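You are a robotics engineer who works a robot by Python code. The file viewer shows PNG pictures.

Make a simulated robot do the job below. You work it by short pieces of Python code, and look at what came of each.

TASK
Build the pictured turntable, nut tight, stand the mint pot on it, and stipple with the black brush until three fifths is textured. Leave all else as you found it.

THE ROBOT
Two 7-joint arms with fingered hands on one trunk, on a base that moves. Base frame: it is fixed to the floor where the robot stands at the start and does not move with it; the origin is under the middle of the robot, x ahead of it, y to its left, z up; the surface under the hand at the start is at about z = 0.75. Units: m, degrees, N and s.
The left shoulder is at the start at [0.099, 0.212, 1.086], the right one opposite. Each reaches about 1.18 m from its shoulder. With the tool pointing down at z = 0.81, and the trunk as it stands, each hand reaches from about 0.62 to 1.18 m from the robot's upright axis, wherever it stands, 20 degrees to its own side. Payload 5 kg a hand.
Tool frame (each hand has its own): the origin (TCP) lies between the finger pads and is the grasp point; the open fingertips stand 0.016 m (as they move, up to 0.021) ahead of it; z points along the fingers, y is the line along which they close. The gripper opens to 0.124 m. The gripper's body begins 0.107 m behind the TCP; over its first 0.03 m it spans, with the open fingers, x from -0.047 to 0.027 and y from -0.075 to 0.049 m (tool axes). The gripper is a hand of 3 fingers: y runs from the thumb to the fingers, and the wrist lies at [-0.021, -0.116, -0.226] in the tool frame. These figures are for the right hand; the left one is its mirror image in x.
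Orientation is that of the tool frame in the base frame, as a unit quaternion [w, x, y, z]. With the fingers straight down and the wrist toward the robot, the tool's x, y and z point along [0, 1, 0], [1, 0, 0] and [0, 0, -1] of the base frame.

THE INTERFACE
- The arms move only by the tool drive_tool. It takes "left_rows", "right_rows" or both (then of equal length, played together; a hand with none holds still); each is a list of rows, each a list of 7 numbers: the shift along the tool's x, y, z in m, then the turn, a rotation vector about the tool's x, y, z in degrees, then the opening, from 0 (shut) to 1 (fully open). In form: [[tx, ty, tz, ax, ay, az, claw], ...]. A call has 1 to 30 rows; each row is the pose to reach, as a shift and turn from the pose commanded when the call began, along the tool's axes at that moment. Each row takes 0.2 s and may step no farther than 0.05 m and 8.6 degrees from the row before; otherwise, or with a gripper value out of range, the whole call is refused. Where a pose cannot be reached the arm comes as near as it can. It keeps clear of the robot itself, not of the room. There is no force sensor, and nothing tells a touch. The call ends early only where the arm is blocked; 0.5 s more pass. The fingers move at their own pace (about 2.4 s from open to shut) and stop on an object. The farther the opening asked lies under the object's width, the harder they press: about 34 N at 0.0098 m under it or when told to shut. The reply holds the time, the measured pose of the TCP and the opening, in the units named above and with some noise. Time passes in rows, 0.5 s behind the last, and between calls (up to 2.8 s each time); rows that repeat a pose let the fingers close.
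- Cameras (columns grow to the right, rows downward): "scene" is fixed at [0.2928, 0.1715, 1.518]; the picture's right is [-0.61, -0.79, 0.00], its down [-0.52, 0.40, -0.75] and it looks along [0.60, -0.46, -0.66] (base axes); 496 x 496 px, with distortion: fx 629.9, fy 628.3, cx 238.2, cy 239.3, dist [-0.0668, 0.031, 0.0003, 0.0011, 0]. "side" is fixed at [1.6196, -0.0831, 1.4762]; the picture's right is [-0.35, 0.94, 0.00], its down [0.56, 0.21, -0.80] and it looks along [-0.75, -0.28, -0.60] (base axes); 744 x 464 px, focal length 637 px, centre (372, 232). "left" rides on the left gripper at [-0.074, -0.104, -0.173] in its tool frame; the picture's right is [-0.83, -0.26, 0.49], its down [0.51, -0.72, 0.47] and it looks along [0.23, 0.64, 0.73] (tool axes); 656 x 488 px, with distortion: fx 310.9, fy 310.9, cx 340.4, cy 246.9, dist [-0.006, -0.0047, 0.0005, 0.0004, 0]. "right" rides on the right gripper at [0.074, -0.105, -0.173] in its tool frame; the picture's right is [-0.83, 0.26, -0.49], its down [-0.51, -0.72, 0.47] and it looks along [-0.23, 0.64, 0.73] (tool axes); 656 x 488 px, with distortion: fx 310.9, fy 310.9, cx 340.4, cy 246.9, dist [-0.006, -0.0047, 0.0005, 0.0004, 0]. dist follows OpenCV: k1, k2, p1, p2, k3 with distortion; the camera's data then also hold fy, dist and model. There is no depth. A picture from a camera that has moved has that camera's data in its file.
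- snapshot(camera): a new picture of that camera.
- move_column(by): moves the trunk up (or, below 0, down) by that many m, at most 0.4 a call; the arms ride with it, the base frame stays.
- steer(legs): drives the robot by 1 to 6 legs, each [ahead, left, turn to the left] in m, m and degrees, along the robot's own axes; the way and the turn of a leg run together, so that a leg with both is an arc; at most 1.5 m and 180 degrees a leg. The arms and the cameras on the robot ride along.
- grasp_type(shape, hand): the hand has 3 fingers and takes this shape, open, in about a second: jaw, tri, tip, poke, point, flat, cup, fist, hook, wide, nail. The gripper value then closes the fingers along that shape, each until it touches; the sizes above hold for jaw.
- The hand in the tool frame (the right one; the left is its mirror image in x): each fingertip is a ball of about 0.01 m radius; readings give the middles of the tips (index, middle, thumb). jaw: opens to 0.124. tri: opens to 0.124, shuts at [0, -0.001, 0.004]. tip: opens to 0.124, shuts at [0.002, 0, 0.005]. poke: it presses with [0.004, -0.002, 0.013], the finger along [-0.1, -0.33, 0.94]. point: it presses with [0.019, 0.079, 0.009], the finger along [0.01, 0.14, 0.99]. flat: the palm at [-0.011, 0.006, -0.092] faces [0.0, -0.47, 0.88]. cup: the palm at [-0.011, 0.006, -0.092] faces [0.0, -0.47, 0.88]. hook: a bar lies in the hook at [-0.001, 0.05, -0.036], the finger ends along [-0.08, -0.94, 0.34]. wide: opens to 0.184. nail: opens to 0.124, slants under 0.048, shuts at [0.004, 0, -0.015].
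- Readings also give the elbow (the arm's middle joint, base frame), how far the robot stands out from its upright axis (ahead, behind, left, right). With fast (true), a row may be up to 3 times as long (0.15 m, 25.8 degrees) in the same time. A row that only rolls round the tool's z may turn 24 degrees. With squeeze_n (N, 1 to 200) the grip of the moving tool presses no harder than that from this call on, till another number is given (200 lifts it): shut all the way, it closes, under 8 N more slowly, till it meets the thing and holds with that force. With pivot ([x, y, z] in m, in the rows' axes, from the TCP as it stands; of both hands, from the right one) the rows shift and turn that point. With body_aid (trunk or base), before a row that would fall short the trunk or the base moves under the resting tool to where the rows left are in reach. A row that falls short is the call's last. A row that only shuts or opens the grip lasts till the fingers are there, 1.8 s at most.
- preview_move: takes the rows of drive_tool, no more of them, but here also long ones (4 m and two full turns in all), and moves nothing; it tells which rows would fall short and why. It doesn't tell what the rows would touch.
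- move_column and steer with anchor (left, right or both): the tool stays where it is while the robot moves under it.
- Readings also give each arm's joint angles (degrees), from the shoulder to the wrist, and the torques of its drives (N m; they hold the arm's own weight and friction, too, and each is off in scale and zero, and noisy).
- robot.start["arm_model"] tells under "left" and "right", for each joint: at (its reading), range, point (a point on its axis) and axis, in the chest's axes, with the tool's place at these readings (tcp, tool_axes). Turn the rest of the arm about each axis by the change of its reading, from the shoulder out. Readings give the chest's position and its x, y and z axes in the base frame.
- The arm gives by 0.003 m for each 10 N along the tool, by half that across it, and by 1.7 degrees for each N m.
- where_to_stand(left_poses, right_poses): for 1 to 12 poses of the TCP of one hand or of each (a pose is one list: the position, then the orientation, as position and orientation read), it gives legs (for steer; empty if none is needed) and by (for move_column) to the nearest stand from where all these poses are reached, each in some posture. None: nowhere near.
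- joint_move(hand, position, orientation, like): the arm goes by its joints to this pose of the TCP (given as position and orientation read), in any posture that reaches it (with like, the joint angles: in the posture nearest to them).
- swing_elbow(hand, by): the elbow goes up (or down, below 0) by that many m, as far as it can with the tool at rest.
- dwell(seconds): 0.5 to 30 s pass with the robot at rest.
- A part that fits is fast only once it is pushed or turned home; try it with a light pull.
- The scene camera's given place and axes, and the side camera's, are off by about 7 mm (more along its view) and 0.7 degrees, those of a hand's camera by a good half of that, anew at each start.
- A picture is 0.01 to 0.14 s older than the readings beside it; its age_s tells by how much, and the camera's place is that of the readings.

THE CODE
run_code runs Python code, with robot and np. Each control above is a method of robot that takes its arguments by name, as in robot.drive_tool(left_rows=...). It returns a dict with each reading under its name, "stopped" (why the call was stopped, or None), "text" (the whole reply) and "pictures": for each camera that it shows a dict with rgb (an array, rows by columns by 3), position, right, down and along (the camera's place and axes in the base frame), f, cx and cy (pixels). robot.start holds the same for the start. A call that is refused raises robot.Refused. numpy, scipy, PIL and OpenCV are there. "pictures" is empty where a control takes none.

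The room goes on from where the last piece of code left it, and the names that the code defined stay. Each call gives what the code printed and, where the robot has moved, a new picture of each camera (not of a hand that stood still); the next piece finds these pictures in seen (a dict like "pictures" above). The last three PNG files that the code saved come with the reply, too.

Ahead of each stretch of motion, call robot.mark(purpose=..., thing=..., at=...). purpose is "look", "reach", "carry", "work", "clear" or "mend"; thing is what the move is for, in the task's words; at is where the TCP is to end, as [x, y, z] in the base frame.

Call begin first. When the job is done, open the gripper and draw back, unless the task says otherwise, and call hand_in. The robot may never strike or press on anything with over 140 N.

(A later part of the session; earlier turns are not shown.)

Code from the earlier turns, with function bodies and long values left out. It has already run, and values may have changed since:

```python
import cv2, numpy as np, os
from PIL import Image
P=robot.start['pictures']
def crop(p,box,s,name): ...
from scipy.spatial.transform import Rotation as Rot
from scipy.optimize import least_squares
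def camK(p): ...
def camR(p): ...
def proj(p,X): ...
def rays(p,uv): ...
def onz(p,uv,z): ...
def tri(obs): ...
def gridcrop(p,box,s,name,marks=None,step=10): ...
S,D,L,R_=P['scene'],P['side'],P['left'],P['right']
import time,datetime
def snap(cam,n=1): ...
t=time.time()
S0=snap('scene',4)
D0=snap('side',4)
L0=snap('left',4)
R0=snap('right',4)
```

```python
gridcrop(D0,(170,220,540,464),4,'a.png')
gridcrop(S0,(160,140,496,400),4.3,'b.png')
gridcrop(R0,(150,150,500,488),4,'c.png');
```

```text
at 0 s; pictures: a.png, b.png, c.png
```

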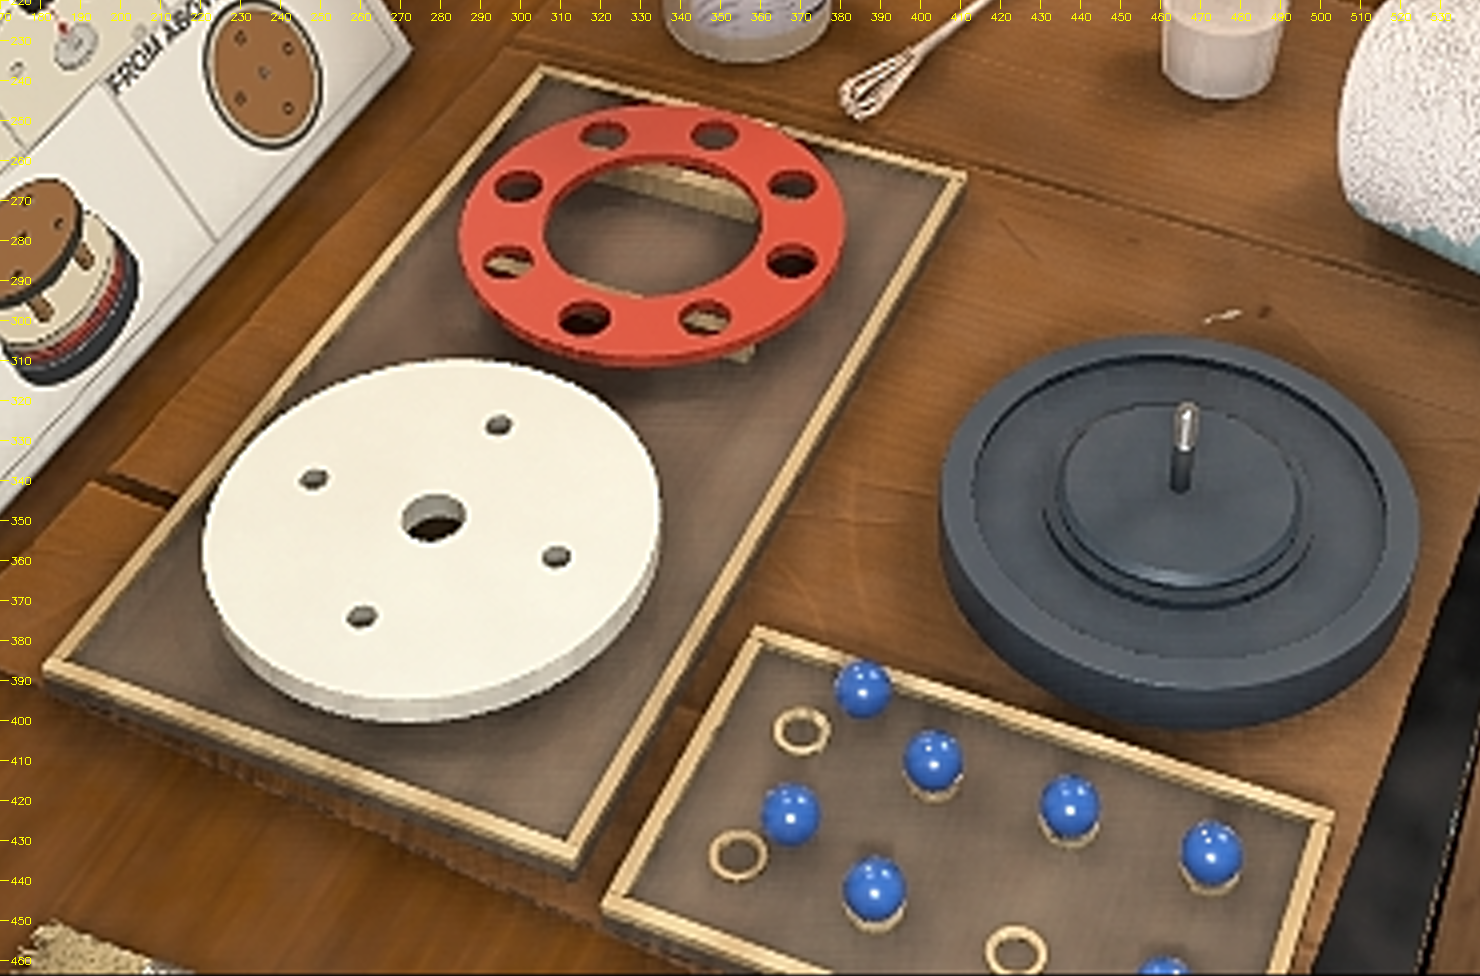

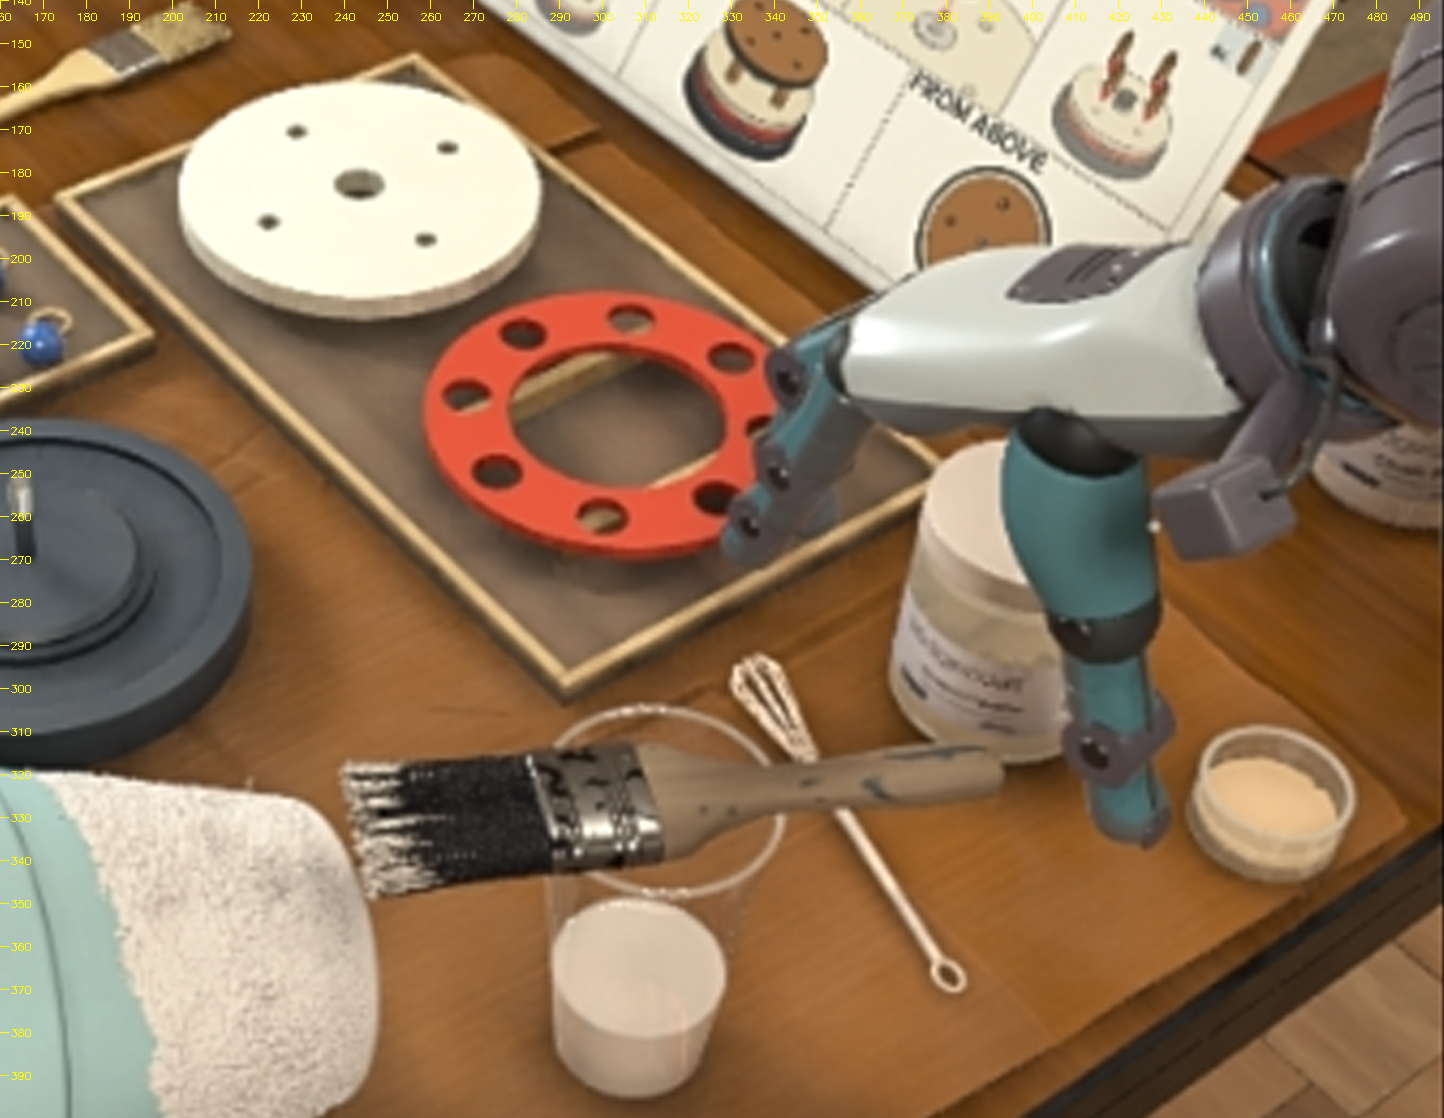

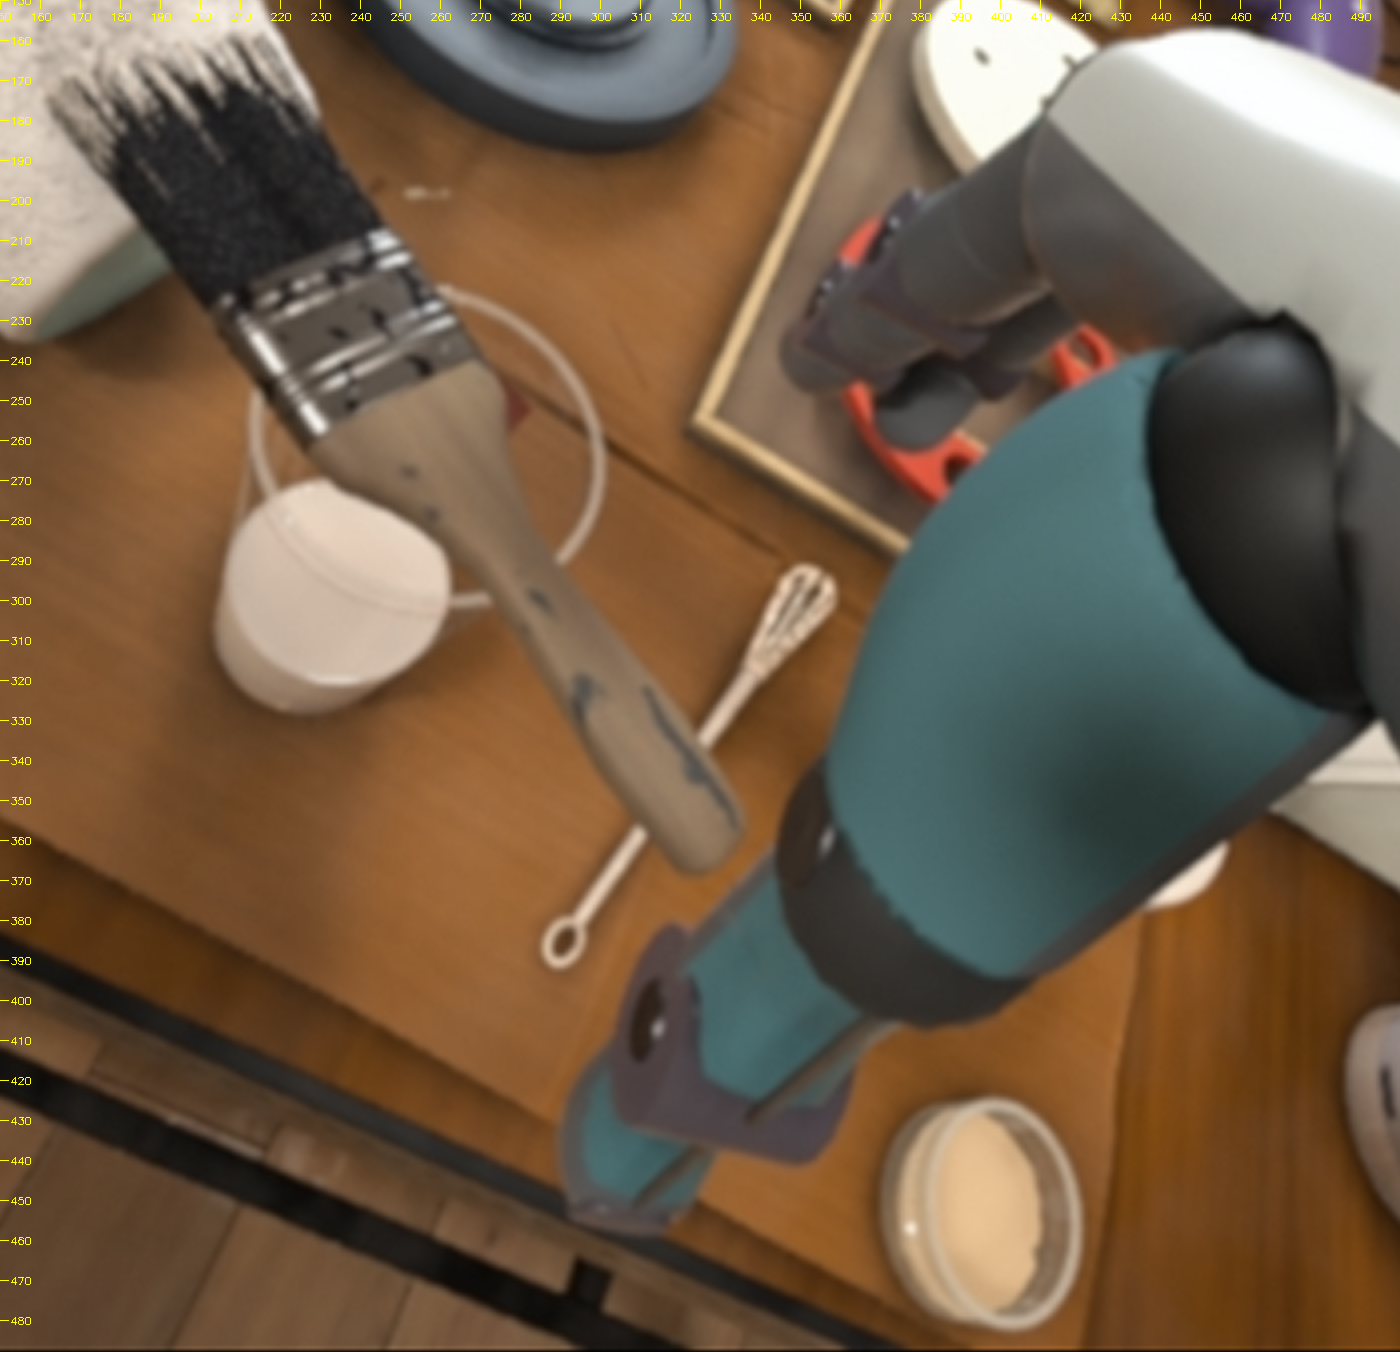

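```python
PICS={'S0':S0,'D0':D0,'L0':L0,'R0':R0}
OBS=[]
def addobs(pic,org,s,d,sig=0.4):
    for k,(u,v) in d.items(): OBS.append((pic,k,np.array([org[0]+u/s,org[1]+v/s]),sig))
addobs('S0',(0,110),6,dict(B1=(407,774),B2=(534,686),B3=(613,784),B4=(755,724),B5=(809,576),B6=(893,667),B7=(934,562),B8=(1016,660),ring=(677,651),bush=(288,539),washer=(478,521),H1=(217,293),H2=(297,184),H3=(484,202),H4=(410,313),Hc=(352,247),pin=(420,456),cup1=(543,406),cup3=(729,427),stud=(986,847),ct1=(12,288),ct2=(292,672),ct3=(852,452),ct4=(521,117),bt1=(402,684),bt2=(570,910),bt3=(1168,646),bt4=(976,457),gt1=(1043,457),nut=(862,314)))
addobs('L0',(340,0),4.5,dict(B1=(455,382),B2=(551,286),B3=(623,339),B4=(747,258),B5=(788,128),B6=(878,172),B7=(910,77),B8=(1009,128),ring=(671,228),bush=(359,237),washer=(500,187),H1=(304,94),Hc=(395,28),H4=(439,52),pin=(454,156),cup1=(546,87),cup3=(702,43),stud=(1031,253),ct1=(187,156),ct2=(371,336),ct3=(813,24),bt1=(449,317),bt2=(590,441),bt3=(1178,68)))
addobs('R0',(220,0),4.5,dict(B1=(277,315),B2=(372,358),B3=(326,403),B4=(419,472),B5=(545,488),B6=(510,539),B7=(598,550),B8=(559,602),ring=(451,439),bush=(392,224),washer=(472,329),H1=(531,183),H2=(625,216),Hc=(602,241),H4=(580,268),H3=(674,297),stud=(355,524),ct1=(485,129),ct2=(316,260),ct3=(649,512),ct4=(743,342),bt1=(339,306),bt2=(227,402),bt3=(626,692),bt4=(683,571),gt1=(712,606),W1=(789,738),nut=(735,504)))
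addobs('R0',(150,150),4,dict(whisk=(564,942),gt2=(703,418)))
addobs('D0',(170,220),4,dict(B8=(862,689),B7=(790,815),B6=(933,760),B5=(874,887),B4=(1070,805),B3=(1211,852),ring=(1016,951),stud=(1187,408),Wc=(433,517),W1=(556,556),W2=(498,425),W3=(313,479),W4=(361,616),gt2=(961,177),gt1=(573,857),gt4=(50,665),bt3=(759,631),bt2=(1327,817),bt4=(608,902)))
addobs('D0',(0,0),1,dict(whisk=(428,210.5)),0.7)
addobs('S0',(160,140),4.3,dict(Wc=(358,184),W4=(296,131),W3=(447,147),W2=(426,239),W1=(268,221),gt2=(566,689),gt4=(415,58),whisk=(948,973)))
rs=[(630,319),(521,334),(465,394),(496,471),(602,516),(718,497),(730,356)]
rd=[(603,135),(714,135),(792,184),(791,262),(705,318),(584,317),(508,262),(518,186)]
a=onz(S0,np.array(rs)/4.3+(160,140),0.79); b=onz(D0,np.array(rd)/4+(170,220),0.79)
for i,x in enumerate(a):
    j=np.argmin(np.linalg.norm(b-x,axis=1)); print(i,j,np.linalg.norm(b[j]-x))
    addobs('S0',(160,140),4.3,{f'R{j}':rs[i]}); addobs('D0',(170,220),4,{f'R{j}':rd[j]})
CORR={c:np.zeros(6) for c in('scene','side','left','right')}
def corr(p,c=None,extra=None):
    if c is None: c=CORR[p['cam']]
    if extra is not None: c=c+extra
    R=camR(p); q=dict(p)
    q['position']=np.array(p['position'])+c[:3]@R
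    R2=Rot.from_rotvec(c[3:]).as_matrix().T@R
    q['right'],q['down'],q['along']=R2
    return q
KNOWN={}
def bundle(verbose=True,pn=(0.0005,0.08)):
    from scipy.sparse import lil_matrix
    cnt={}
    for o in OBS: cnt.setdefault(o[1],[]).append(o)
    names=[k for k,v in cnt.items() if len(v)>1 or k in KNOWN]
    X0=np.array([KNOWN[k][0] if k in KNOWN else tri([(corr(PICS[o[0]]),o[2]) for o in cnt[k]])[0] for k in names])
    cams=list(CORR); hp=[k for k,p in PICS.items() if p['cam'] in('left','right') and any(o[0]==k for o in OBS)]
    idx={k:i for i,k in enumerate(names)}
    by={}
    for o in OBS:
        if o[1] in idx: by.setdefault(o[0],[]).append(o)
    arr={k:(np.array([idx[o[1]] for o in v]),np.array([o[2] for o in v]),np.array([o[3] for o in v])) for k,v in by.items()}
    n0=24+6*len(hp)
    def f(x,det=False):
        C={c:x[6*i:6*i+6] for i,c in enumerate(cams)}; E={k:x[24+6*i:30+6*i] for i,k in enumerate(hp)}
        X=x[n0:].reshape(-1,3); r=[]; dd={}
        for k,(ii,uv,sg) in arr.items():
            p=corr(PICS[k],C[PICS[k]['cam']],E.get(k))
            e=proj(p,X[ii])-uv; dd[k]=e
            e=e/sg[:,None]; r.append((e/(1+(e/3)**2)**0.25).ravel())
        for c in cams:
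            s=np.array([.004,.004,.007]+[np.radians(.45)]*3)*(1 if c in('scene','side') else .6)
            r.append(C[c]/s)
        for k in hp: r.append(E[k]/np.array([pn[0]]*3+[np.radians(pn[1])]*3))
        for k,(xk,s) in KNOWN.items():
            if k in idx: r.append((X[idx[k]]-xk)/s)
        return dd if det else np.concatenate(r)
    x0=np.r_[np.concatenate([CORR[c] for c in cams]),np.zeros(6*len(hp)),X0.ravel()]
    s=least_squares(f,x0,x_scale=1e-3,max_nfev=30)
    for i,c in enumerate(cams): CORR[c]=s.x[6*i:6*i+6]
    global PTS,EXTRA,COV
    PTS={k:s.x[n0:].reshape(-1,3)[i] for k,i in idx.items()}
    EXTRA={k:s.x[24+6*i:30+6*i] for i,k in enumerate(hp)}
    COV=np.linalg.inv(s.jac.T@s.jac); sd=np.sqrt(np.diag(COV))
    if verbose:
        for i,c in enumerate(cams): print(c,np.round(CORR[c][:3]*1e3,1),np.round(np.degrees(CORR[c][3:]),2),'sd',np.round(sd[6*i:6*i+3]*1e3,1),np.round(np.degrees(sd[6*i+3:6*i+6]),2))
        for k,e in f(s.x,True).items():
            bad=[(by[k][i][1],np.round(e[i],1)) for i in range(len(e)) if np.abs(e[i]).max()>1.0]
            print(k,'rms %.2f'%np.sqrt((e**2).mean()),bad, (np.round(EXTRA[k][:3]*1e3,1),np.round(np.degrees(EXTRA[k][3:]),2)) if k in EXTRA else '')
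    return {k:sd[n0:].reshape(-1,3)[i] for k,i in idx.items()}
sd=bundle()
for k,v in PTS.items(): print(k,v,np.round(sd[k]*1e3,1))
```

```text
0 6 0.01351780534746807
1 5 0.011508118275441556
2 4 0.011989347680870049
3 3 0.011721371110804518
4 2 0.010458564573210174
5 1 0.011703906221078083
6 7 0.01280857883264096
scene [ 2.9  0.4 -9.6] [-0.54  0.07 -0.77] sd [2.8 2.7 3.8] [0.17 0.18 0.17]
side [-0.6  0.5  1.5] [ 0.16 -0.32  0.44] sd [3.3 3.4 5.3] [0.23 0.2  0.23]
left [ 1.2 -2.2  2.3] [ 0.06 -0.32  0.02] sd [1.9 1.8 2.6] [0.17 0.18 0.18]
right [-2.2 -0.8 -1.9] [-0.07  0.16  0.12] sd [1.9 2.  2.7] [0.18 0.18 0.17]
S0 rms 0.21 [('gt2', array([ 0.1, -1.3]))] 
L0 rms 0.18 [] (array([ 0.1, -0.1,  0. ]), array([ 0.01, -0.03,  0.  ]))
R0 rms 0.21 [] (array([-0.1, -0. , -0. ]), array([-0.01,  0.01,  0.01]))
D0 rms 0.12 [] 
B1 [ 1.151  -0.1031  0.7597] [4.2 2.5 3.6]
B2 [ 1.1527 -0.1489  0.77  ] [4.2 2.5 3.6]
B3 [ 1.0981 -0.1473  0.7696] [3.6 2.4 3.3]
B4 [ 1.0965 -0.1952  0.7697] [3.6 2.4 3.4]
B5 [ 1.1491 -0.2453  0.7702] [3.8 2.5 3.4]
B6 [ 1.095  -0.2435  0.7698] [3.6 2.5 3.4]
B7 [ 1.1322 -0.281   0.7698] [3.8 2.6 3.4]
B8 [ 1.075  -0.276   0.7699] [3.6 2.5 3.4]
ring [ 1.1503 -0.1971  0.762 ] [3.8 2.5 3.4]
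bush [ 1.2565 -0.1158  0.7782] [4.8 2.6 3.7]
washer [ 1.2435 -0.1744  0.7659] [4.7 2.7 3.8]
H1 [ 1.3949 -0.1526  0.7826] [5.7 2.9 4. ]
H2 [ 1.4425 -0.2044  0.7827] [6.3 3.  4.2]
H3 [ 1.3897 -0.2527  0.7837] [6.  3.1 4.1]
H4 [ 1.3428 -0.2011  0.783 ] [5.4 2.9 3.9]
Hc [ 1.3925 -0.2024  0.7827] [5.7 2.9 4. ]
pin [ 1.2885 -0.1755  0.7656] [7.5 3.5 5.3]
cup1 [ 1.2876 -0.2212  0.7669] [7.3 3.7 5.2]
cup3 [ 1.2366 -0.2647  0.7691] [6.5 3.8 4.9]
stud [ 0.9564 -0.1944  0.8224] [3.1 2.2 3.1]
ct1 [ 1.479  -0.1057  0.7584] [6.5 3.  4.3]
ct2 [ 1.2189 -0.0962  0.7579] [4.6 2.5 3.7]
ct3 [ 1.2113 -0.2965  0.7608] [4.6 2.9 3.8]
ct4 [ 1.4748 -0.306   0.7567] [6.9 3.4 4.6]
bt1 [ 1.188  -0.1201  0.7622] [4.4 2.5 3.7]
bt2 [ 1.0662 -0.1151  0.7623] [3.5 2.3 3.3]
bt3 [ 1.0585 -0.3215  0.7641] [3.5 2.6 3.5]
bt4 [ 1.1793 -0.3258  0.763 ] [4.  2.8 3.6]
gt1 [ 1.1672 -0.3444  0.7624] [3.9 2.8 3.6]
nut [ 1.2753 -0.3386  0.7622] [5.5 3.2 4.2]
W1 [ 1.0694 -0.3943  0.7862] [3.6 2.8 3.5]
whisk [ 0.6099 -0.3529  0.7559] [2.6 2.8 4.5]
gt2 [ 0.7908 -0.3318  0.7633] [2.9 2.6 3.8]
Wc [ 1.068  -0.4442  0.7864] [3.7 3.  3.6]
W2 [ 1.0173 -0.4431  0.7862] [3.5 3.  3.7]
W3 [ 1.0663 -0.4949  0.7863] [3.7 3.2 3.7]
W4 [ 1.1182 -0.4463  0.7864] [3.8 3.1 3.7]
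gt4 [ 1.1595 -0.5512  0.7634] [4.1 3.6 4. ]
R6 [ 0.9263 -0.4839  0.7804] [3.3 3.2 3.8]
R5 [ 0.9465 -0.4398  0.7807] [3.3 3.  3.7]
R4 [ 0.9301 -0.3946  0.7807] [3.2 2.8 3.7]
R3 [ 0.886  -0.3748  0.7801] [3.1 2.8 3.7]
R2 [ 0.8399 -0.3917  0.7806] [3.  2.8 3.8]
R1 [ 0.8201 -0.4361  0.7808] [3.  3.  3.9]
R7 [ 0.8815 -0.501   0.7812] [3.2 3.3 3.9]
at 0 s; pictures: none, as the robot has not moved
```

```python
gridcrop(D0,(450,150,650,340),5,'a.png')
gridcrop(S0,(100,290,280,460),6,'b.png')
gridcrop(R0,(0,10,260,270),4.5,'c.png');
```

```text
at 0 s; pictures: a.png, b.png, c.png
```

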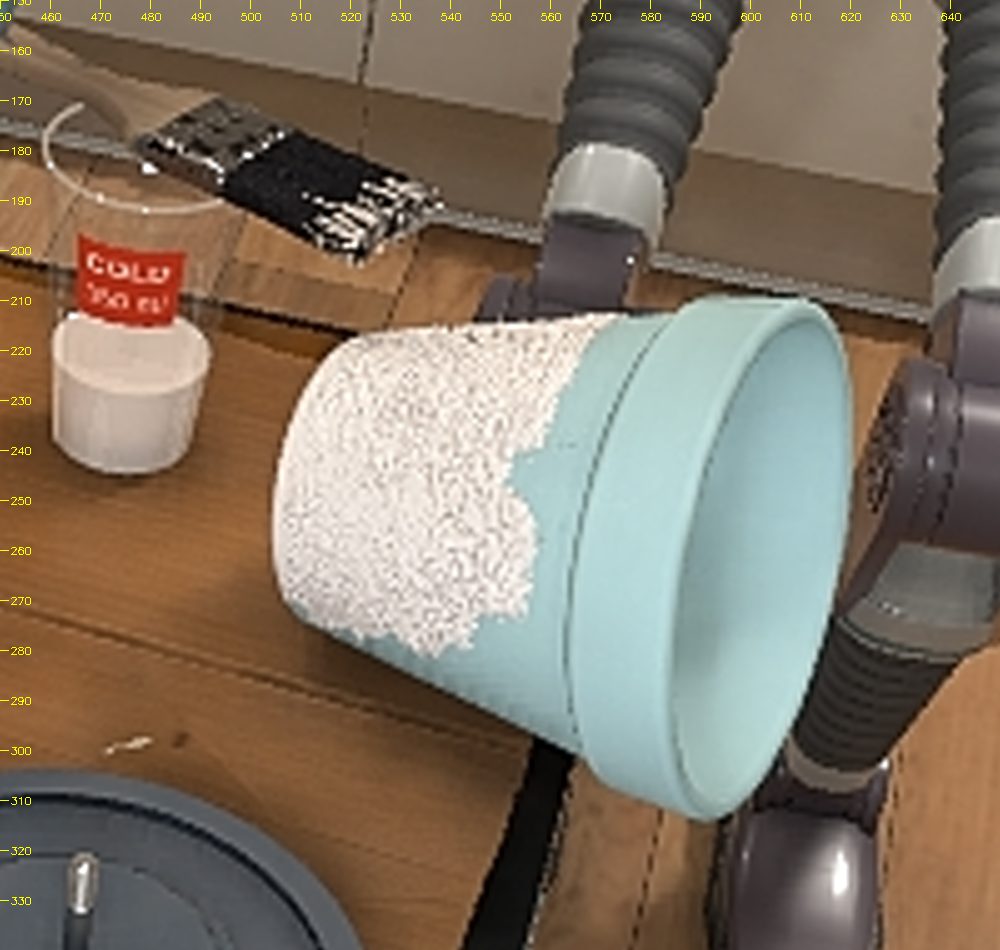

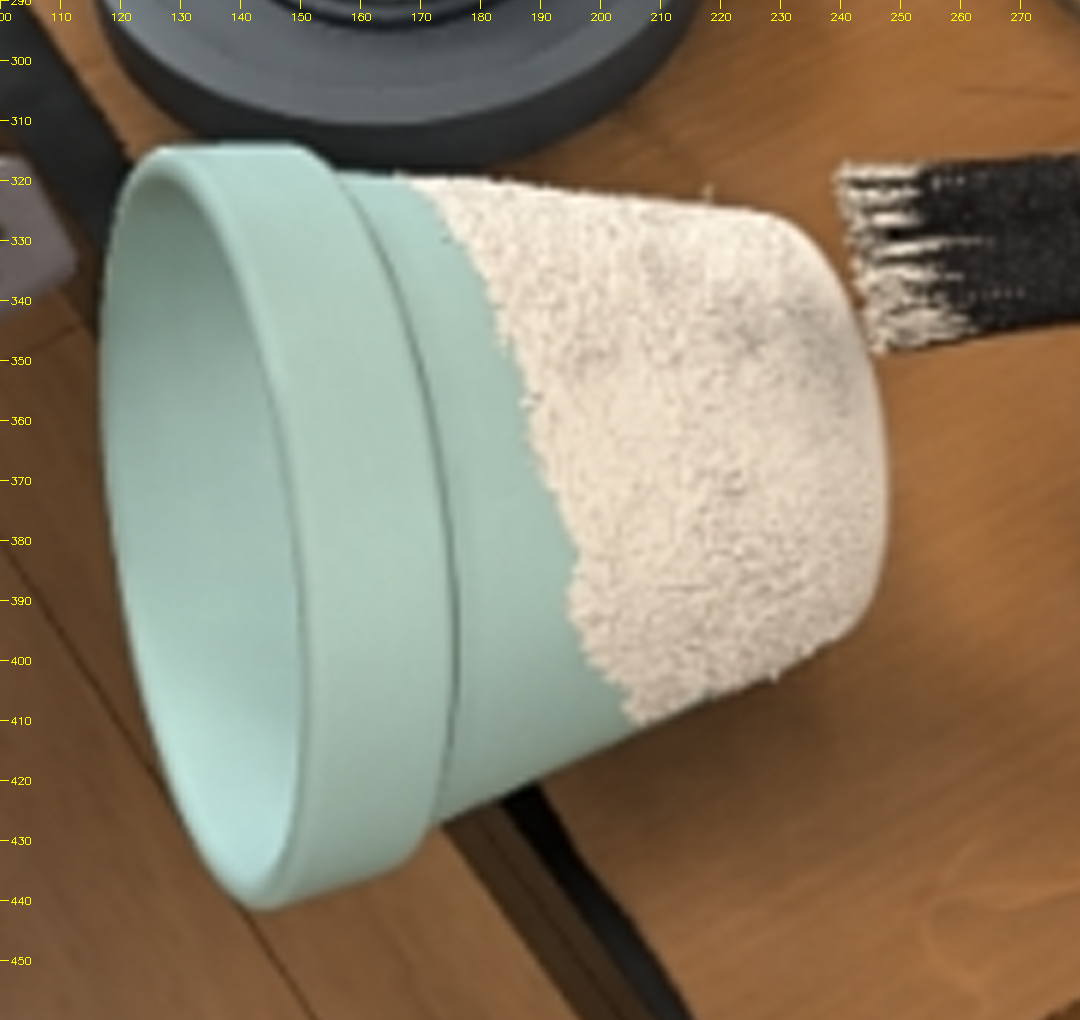

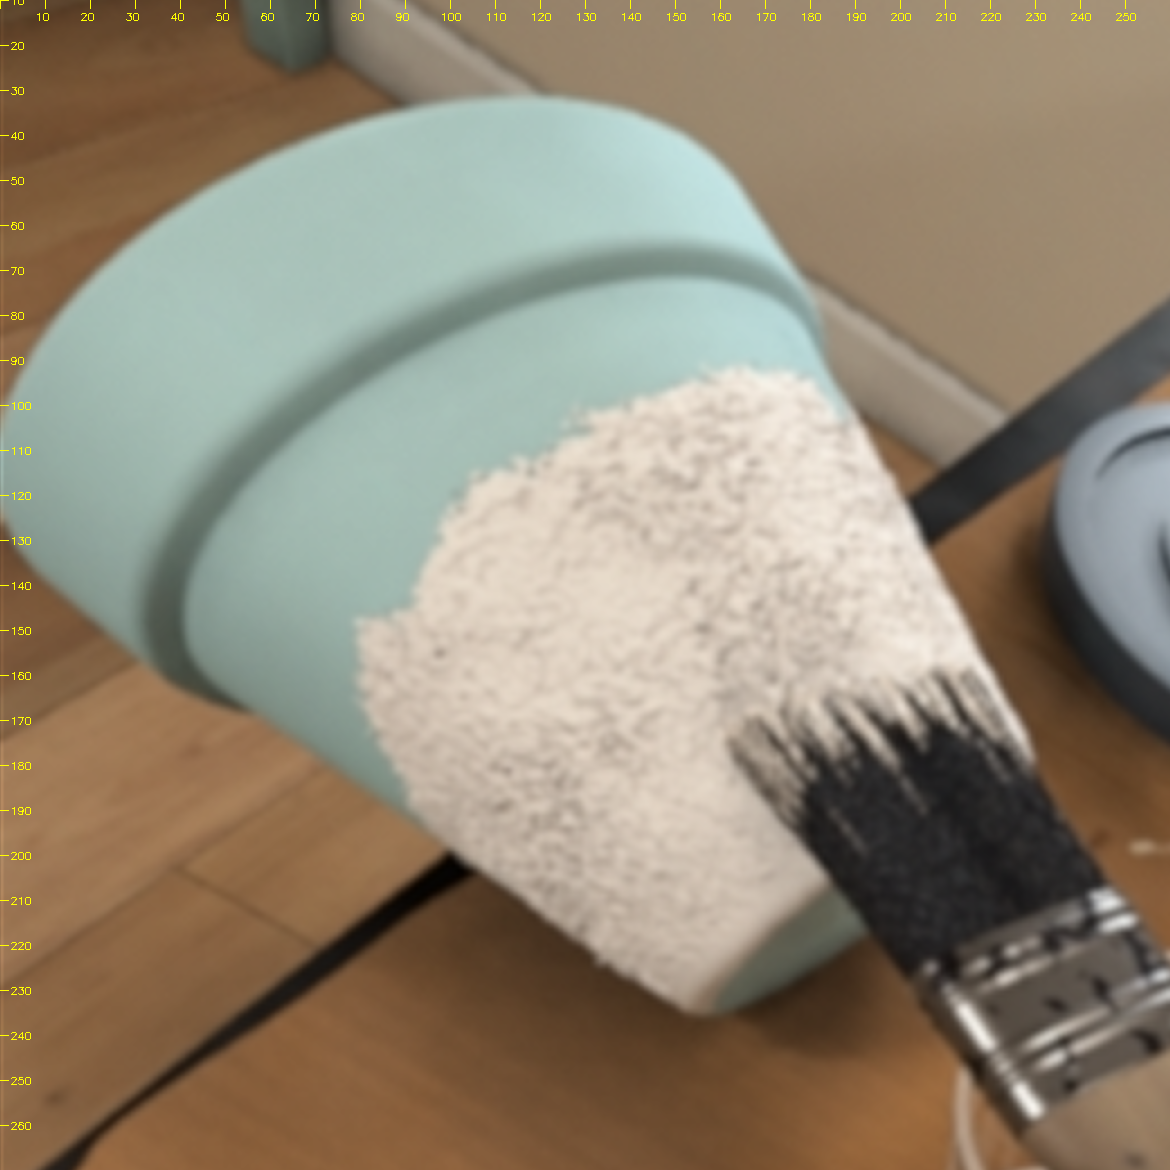

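```python
from scipy.spatial import ConvexHull
def C_(k): return corr(PICS[k])
def frame(a):
    a=np.array(a,float);a/=np.linalg.norm(a)
    u=np.cross([0,0,1],a) if abs(a[2])<0.9 else np.cross([0,1,0],a); u/=np.linalg.norm(u); return u,np.cross(a,u),a
def circ(c,r,a=(0,0,1),n=180):
    u,v,a=frame(a);t=np.linspace(0,2*np.pi,n,endpoint=False)
    return np.array(c)+r*(np.cos(t)[:,None]*u+np.sin(t)[:,None]*v)
def hulld(pts2,q):
    h=ConvexHull(pts2); return (h.equations[:,:2]@q.T+h.equations[:,2:]).max(0)
def cv_(org,s,l): return np.array(l,float)/s+org
sil={'D0':dict(rim=cv_((450,150),5,[(720,296),(790,298),(830,328),(852,400),(853,480),(838,590),(805,690),(760,780),(705,820),(650,802),(600,776)]),
               body=cv_((450,150),5,[(650,312),(570,750),(480,709),(380,660),(320,629),(284,590),(274,530),(282,450),(310,380),(360,337),(450,325)])),
     'S0':dict(rim=cv_((100,290),6,[(280,143),(190,143),(130,175),(105,260),(99,370),(110,520),(140,690),(190,835),(260,910),(330,891),(395,865)]),
               body=cv_((100,290),6,[(370,171),(460,816),(560,771),(620,741),(850,632),(882,560),(889,480),(876,360),(835,260),(770,213),(600,192)])),
     'R0':dict(rim=cv_((0,10),4.5,[(30,350),(130,240),(300,140),(520,96),(650,120),(730,175),(780,255),(60,592),(150,668)]),
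               body=cv_((0,10),4.5,[(270,722),(390,803),(560,924),(700,1016),(780,985),(835,385),(950,600)]))}
def potmodel(x):
    c=x[:3];a=np.array([np.cos(x[4])*np.cos(x[3]),np.cos(x[4])*np.sin(x[3]),np.sin(x[4])])
    H,rb,rt,rr1,rr2,hr=x[5:11]
    body=np.r_[circ(c,rb,a),circ(c+a*(H-hr),rt,a)]
    rim=np.r_[circ(c+a*(H-hr),rr1,a),circ(c+a*H,rr2,a)]
    return body,rim,a
def fpot(x):
    body,rim,a=potmodel(x);r=[]
    for k,d in sil.items():
        r.append(hulld(proj(C_(k),body),d['body']));r.append(hulld(proj(C_(k),rim),d['rim']))
    r.append([(x[10]-0.03)/0.003,(x[8]-x[9]+0.002)/0.002])
    return np.concatenate(r)
s=least_squares(fpot,[0.72,-0.17,0.83,1.9,0.2,0.14,0.05,0.07,0.075,0.078,0.03],x_scale=0.01)
print(s.x,np.degrees(s.x[3:5]),np.round(s.fun,1))
potx=s.x;body,rim,a=potmodel(potx);print(a,body[:,2].min(),rim[:,2].min())
gridcrop(D0,(450,150,650,340),4,'a.png',proj(C_('D0'),np.r_[body,rim]))
gridcrop(L0,(456,100,656,360),4,'b.png',proj(C_('L0'),np.r_[body,rim]))
gridcrop(R0,(0,10,260,270),3.5,'c.png',proj(C_('R0'),np.r_[body,rim]));
```

```text
[ 0.7253 -0.1605  0.7992  1.3092  0.2306  0.1449  0.0505  0.0761  0.081   0.0831  0.0289] [75.0094 13.2121] [ 0.4 -0.3 -0.2 -0.6 -1.2 -1.3 -0.7 -0.2 -0.3  0.5  1.3 -0.2  0.1 -0.3  1.   1.2  1.2  0.1 -0.3  0.6  0.4 -0.1  0.7 -0.   0.1 -0.2 -0.4 -0.6 -0.3
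  0.6  0.8  0.6  1.2  0.6  1.3  0.7  0.8  0.6  0.3  0.4  0.4  0.3  0.3 -0.8 -0.3 -0.5  0.2  0.2  1.  -0.3 -0.  -0.6 -0.5 -0.3 -1.  -1.4  0.2 -0.9
  1.   0.1 -0.4 -0.1]
[0.2518 0.9404 0.2286] 0.7500968008967536 0.7469077708157934
at 0 s; pictures: a.png, b.png, c.png
```

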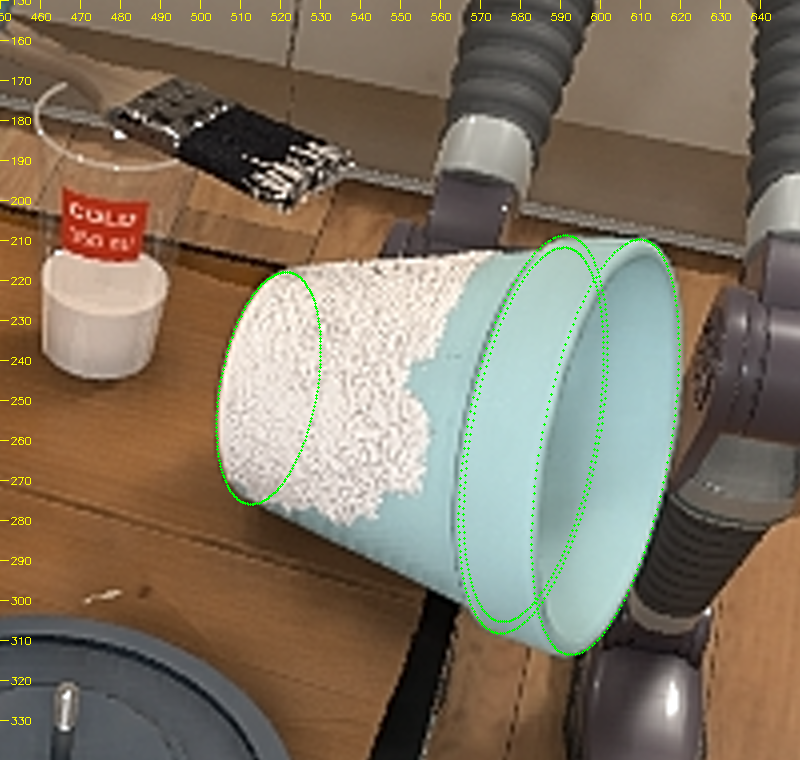

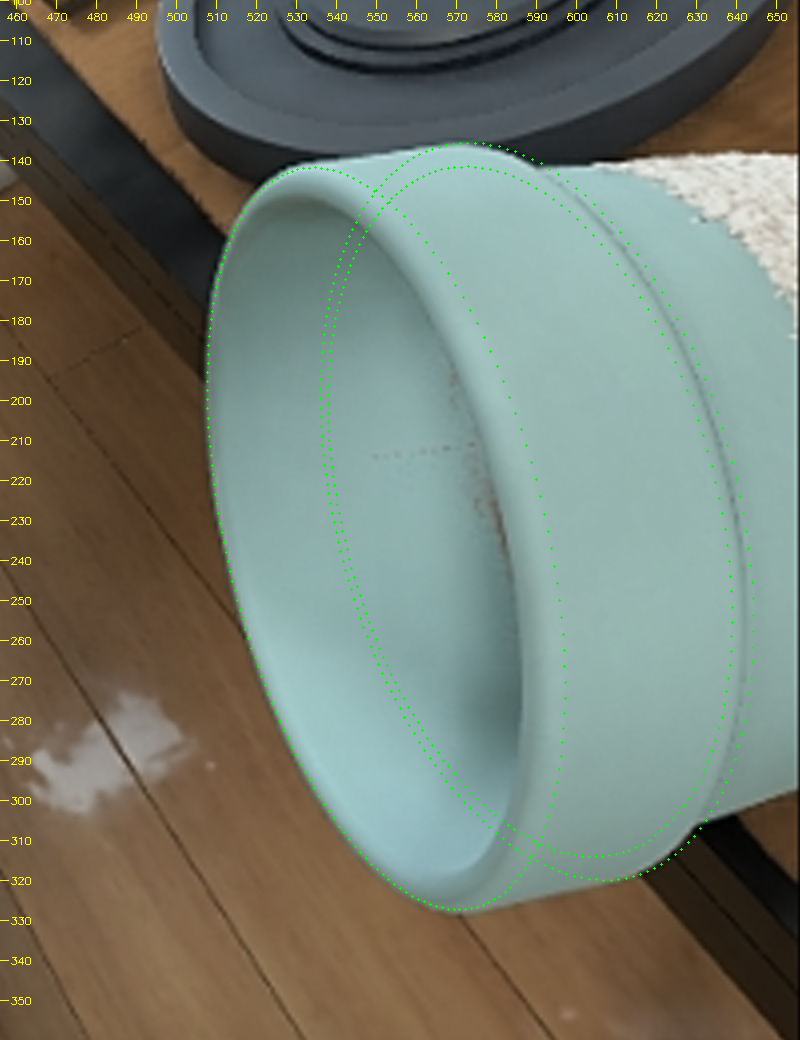

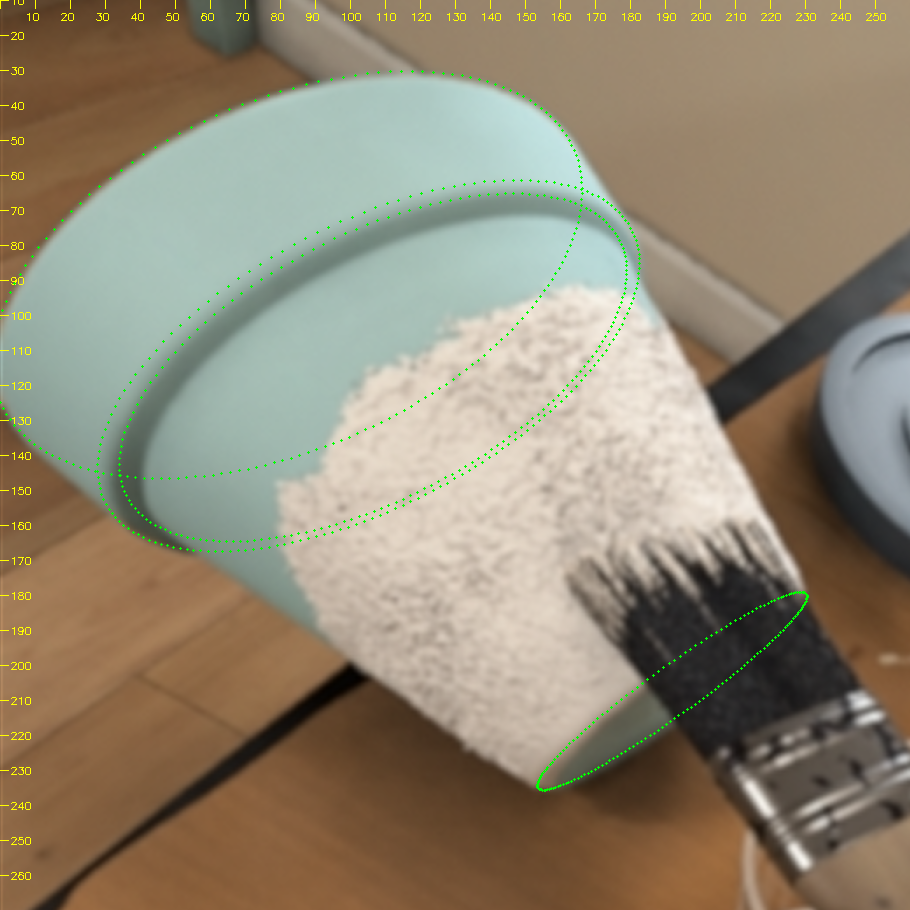

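```python
from scipy.ndimage import map_coordinates, gaussian_filter
def samp(img,uv):
    return np.stack([map_coordinates(img[...,c],[uv[...,1],uv[...,0]],order=1,mode='nearest') for c in range(img.shape[2])],-1)
def edges(p,pts3,w=3,thr=6,sig=0.6):
    # for a closed/open 3D curve: find the strongest edge along the image normal
    uv=proj(p,pts3); t=np.gradient(uv,axis=0); t/=np.linalg.norm(t,axis=1,keepdims=True)+1e-12; n=np.c_[-t[:,1],t[:,0]]
    if '_g' not in p or p['_g'][0]!=sig: p['_g']=(sig,gaussian_filter(p['rgb'].astype(float),(sig,sig,0)))
    img=p['_g'][1]; d=np.arange(-w-0.5,w+0.51,0.25)
    v=np.mean([samp(img,uv[:,None,:]+d[None,:,None]*n[:,None,:]+k*t[:,None,:]) for k in(-0.7,0,0.7)],0)
    g=np.linalg.norm(v[:,4:]-v[:,:-4],axis=2); dd=d[2:-2]
    j=g.argmax(1); m=g.max(1); H,W=img.shape[:2]
    ok=(m>thr)&(j>0)&(j<len(dd)-1)&(uv[:,0]>2)&(uv[:,0]<W-3)&(uv[:,1]>2)&(uv[:,1]<H-3)
    jj=np.clip(j,1,len(dd)-2); i=np.arange(len(j)); a,b,c=g[i,jj-1],g[i,jj],g[i,jj+1]
    off=dd[jj]+0.25*0.5*(a-c)/np.minimum(a-2*b+c,-1e-9)
    return uv+off[:,None]*n,n,ok
def fitcircle(ps,c,r,free='xyzr',w=(4,2.5,1.5),thr=6,mask=None,n=180,ret=False,axis=(0,0,1)):
    x=np.r_[c,r,0,0].astype(float); fi=['xyzrab'.index(k) for k in free]
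    def cc(x): return x[:3]+Rot.from_rotvec([x[4],x[5],0]).apply(circ((0,0,0),x[3],axis,n=n))
    for ww in w:
        E=[]
        for p in ps:
            pts=cc(x); e,nn,ok=edges(p,pts,ww,thr)
            if mask is not None: ok&=mask(p,pts,x)
            E.append((e,nn,ok))
        def f(y):
            xx=x.copy();xx[fi]=y;pts=cc(xx)
            return np.concatenate([(((proj(p,pts)-e)*nn).sum(1))[ok] for p,(e,nn,ok) in zip(ps,E)])
        s=least_squares(f,x[fi],loss='cauchy',f_scale=0.4,x_scale=1e-3);x[fi]=s.x
    info=(int(len(s.fun)),round(float(np.median(np.abs(s.fun))),2))
    return (x if ('a' in free) else x[:4]),info
near=lambda p,pts,x:((pts-x[:3])[:,:2]@(p['position']-x[:3])[:2])>0.15*x[3]*np.linalg.norm((p['position']-x[:3])[:2])
far=lambda p,pts,x:((pts-x[:3])[:,:2]@(p['position']-x[:3])[:2])<0
Sc,Dc,Lc,Rc=[C_(k) for k in('S0','D0','L0','R0')]
Wc=PTS['Wc'];Rcen=np.mean([PTS[f'R{i}'] for i in (1,5,2,6,3,7)],0);print(Rcen)
def rad(p,uv,c): return np.linalg.norm(onz(p,uv,c[2])[:2]-c[:2])
print('white r',rad(Dc,(170+660/4,220+505/4),Wc),'hole',rad(Dc,(170+466/4,220+514/4),Wc))
print('red r',rad(Dc,(170+846/4,220+222/4),Rcen),rad(Dc,(170+762/4,220+222/4),Rcen),[np.linalg.norm(PTS[f'R{i}']-Rcen) for i in range(1,8)])
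b=np.array([0.9564,-0.1944,0.777])
print('base r',rad(Dc,(170+1419/4,220+520/4),b),rad(Dc,(170+1386/4,220+520/4),b),rad(Dc,(170+1298/4,220+500/4),b),rad(Dc,(170+1314/4,220+510/4),b))
print('cork r',rad(Sc,(568/6,110+225/6),PTS['Hc']))
```

```text
[ 0.8834 -0.4379  0.7806]
white r 0.08243342293994503 hole 0.01186897312351934
red r 0.08111397340777202 0.04597368157606471 [np.float64(0.06328082124560606), np.float64(0.06341867077512281), np.float64(0.06317532675112003), np.float64(0.06364720772438708), np.float64(0.06315573384516074), np.float64(0.06290566566268269), np.float64(0.06313416865964512)]
base r 0.08780386786339249 0.07586364685079336 0.0443033461012825 0.049845652876960224
cork r 0.07550348852038773
at 0 s; pictures: none, as the robot has not moved
```

```python
G={}
G['base_out']=fitcircle([Sc,Dc,Lc,Rc],(0.9564,-0.1944,0.778),0.088,w=(3,2,1.2))
G['base_in']=fitcircle([Sc,Dc,Lc,Rc],(0.9564,-0.1944,0.778),0.076,w=(1.5,1.2),thr=3,mask=far)
G['base_bot']=fitcircle([Sc,Dc,Lc,Rc],(0.9564,-0.1944,0.752),0.088,w=(3,2,1.2),mask=near)
G['hub']=fitcircle([Sc,Dc,Lc,Rc],(0.9564,-0.1944,0.785),0.043,w=(3,2,1.2),thr=3)
G['white']=fitcircle([Sc,Dc],Wc,0.0825,w=(2,1.2),mask=far)
G['whitebot']=fitcircle([Sc,Dc],Wc-(0,0,.012),0.0825,w=(3,1.2),mask=near,free='zr')
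G['red']=fitcircle([Sc,Dc],Rcen,0.081,w=(2,1.2),mask=far)
G['redbot']=fitcircle([Sc,Dc],Rcen-(0,0,.004),0.081,w=(2,1.2),mask=near,free='z')
G['redin']=fitcircle([Sc,Dc],Rcen,0.046,w=(2,1.2),mask=near,free='r')
G['redhole']=fitcircle([Sc,Dc],PTS['R3'],0.0105,w=(2,1.2),mask=near,free='r')
G['cork']=fitcircle([Sc,Lc,Rc],PTS['Hc'],0.0755,w=(2,1.2))
for k,v in G.items(): print(k,v)
mk=np.concatenate([circ(v[0][:3],v[0][3],n=90) for v in G.values()])
gridcrop(D0,(210,230,540,420),4.4,'a.png',proj(Dc,mk))
gridcrop(L0,(480,30,656,160),8,'b.png',proj(Lc,mk))
gridcrop(S0,(100,140,360,330),5.5,'c.png',proj(Sc,mk));
```

```text
base_out (array([ 0.9561, -0.1944,  0.7762,  0.0881]), (651, 0.15))
base_in (array([ 0.9559, -0.1947,  0.776 ,  0.0767]), (358, 0.13))
base_bot (array([ 0.9558, -0.1944,  0.7531,  0.0882]), (263, 0.13))
hub (array([ 0.9559, -0.1943,  0.7824,  0.0421]), (562, 0.2))
white (array([ 1.0676, -0.4446,  0.7865,  0.0823]), (177, 0.11))
whitebot (array([ 1.068 , -0.4442,  0.7734,  0.0818]), (157, 0.1))
red (array([ 0.883 , -0.438 ,  0.7811,  0.0801]), (157, 0.1))
redbot (array([ 0.8834, -0.4379,  0.7813,  0.081 ]), (147, 0.14))
redin (array([ 0.8834, -0.4379,  0.7806,  0.0458]), (139, 0.11))
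redhole (array([ 0.886 , -0.3748,  0.7801,  0.0101]), (162, 0.1))
cork (array([ 1.3922, -0.2028,  0.7829,  0.0746]), (454, 0.14))
at 0 s; pictures: a.png, b.png, c.png
```

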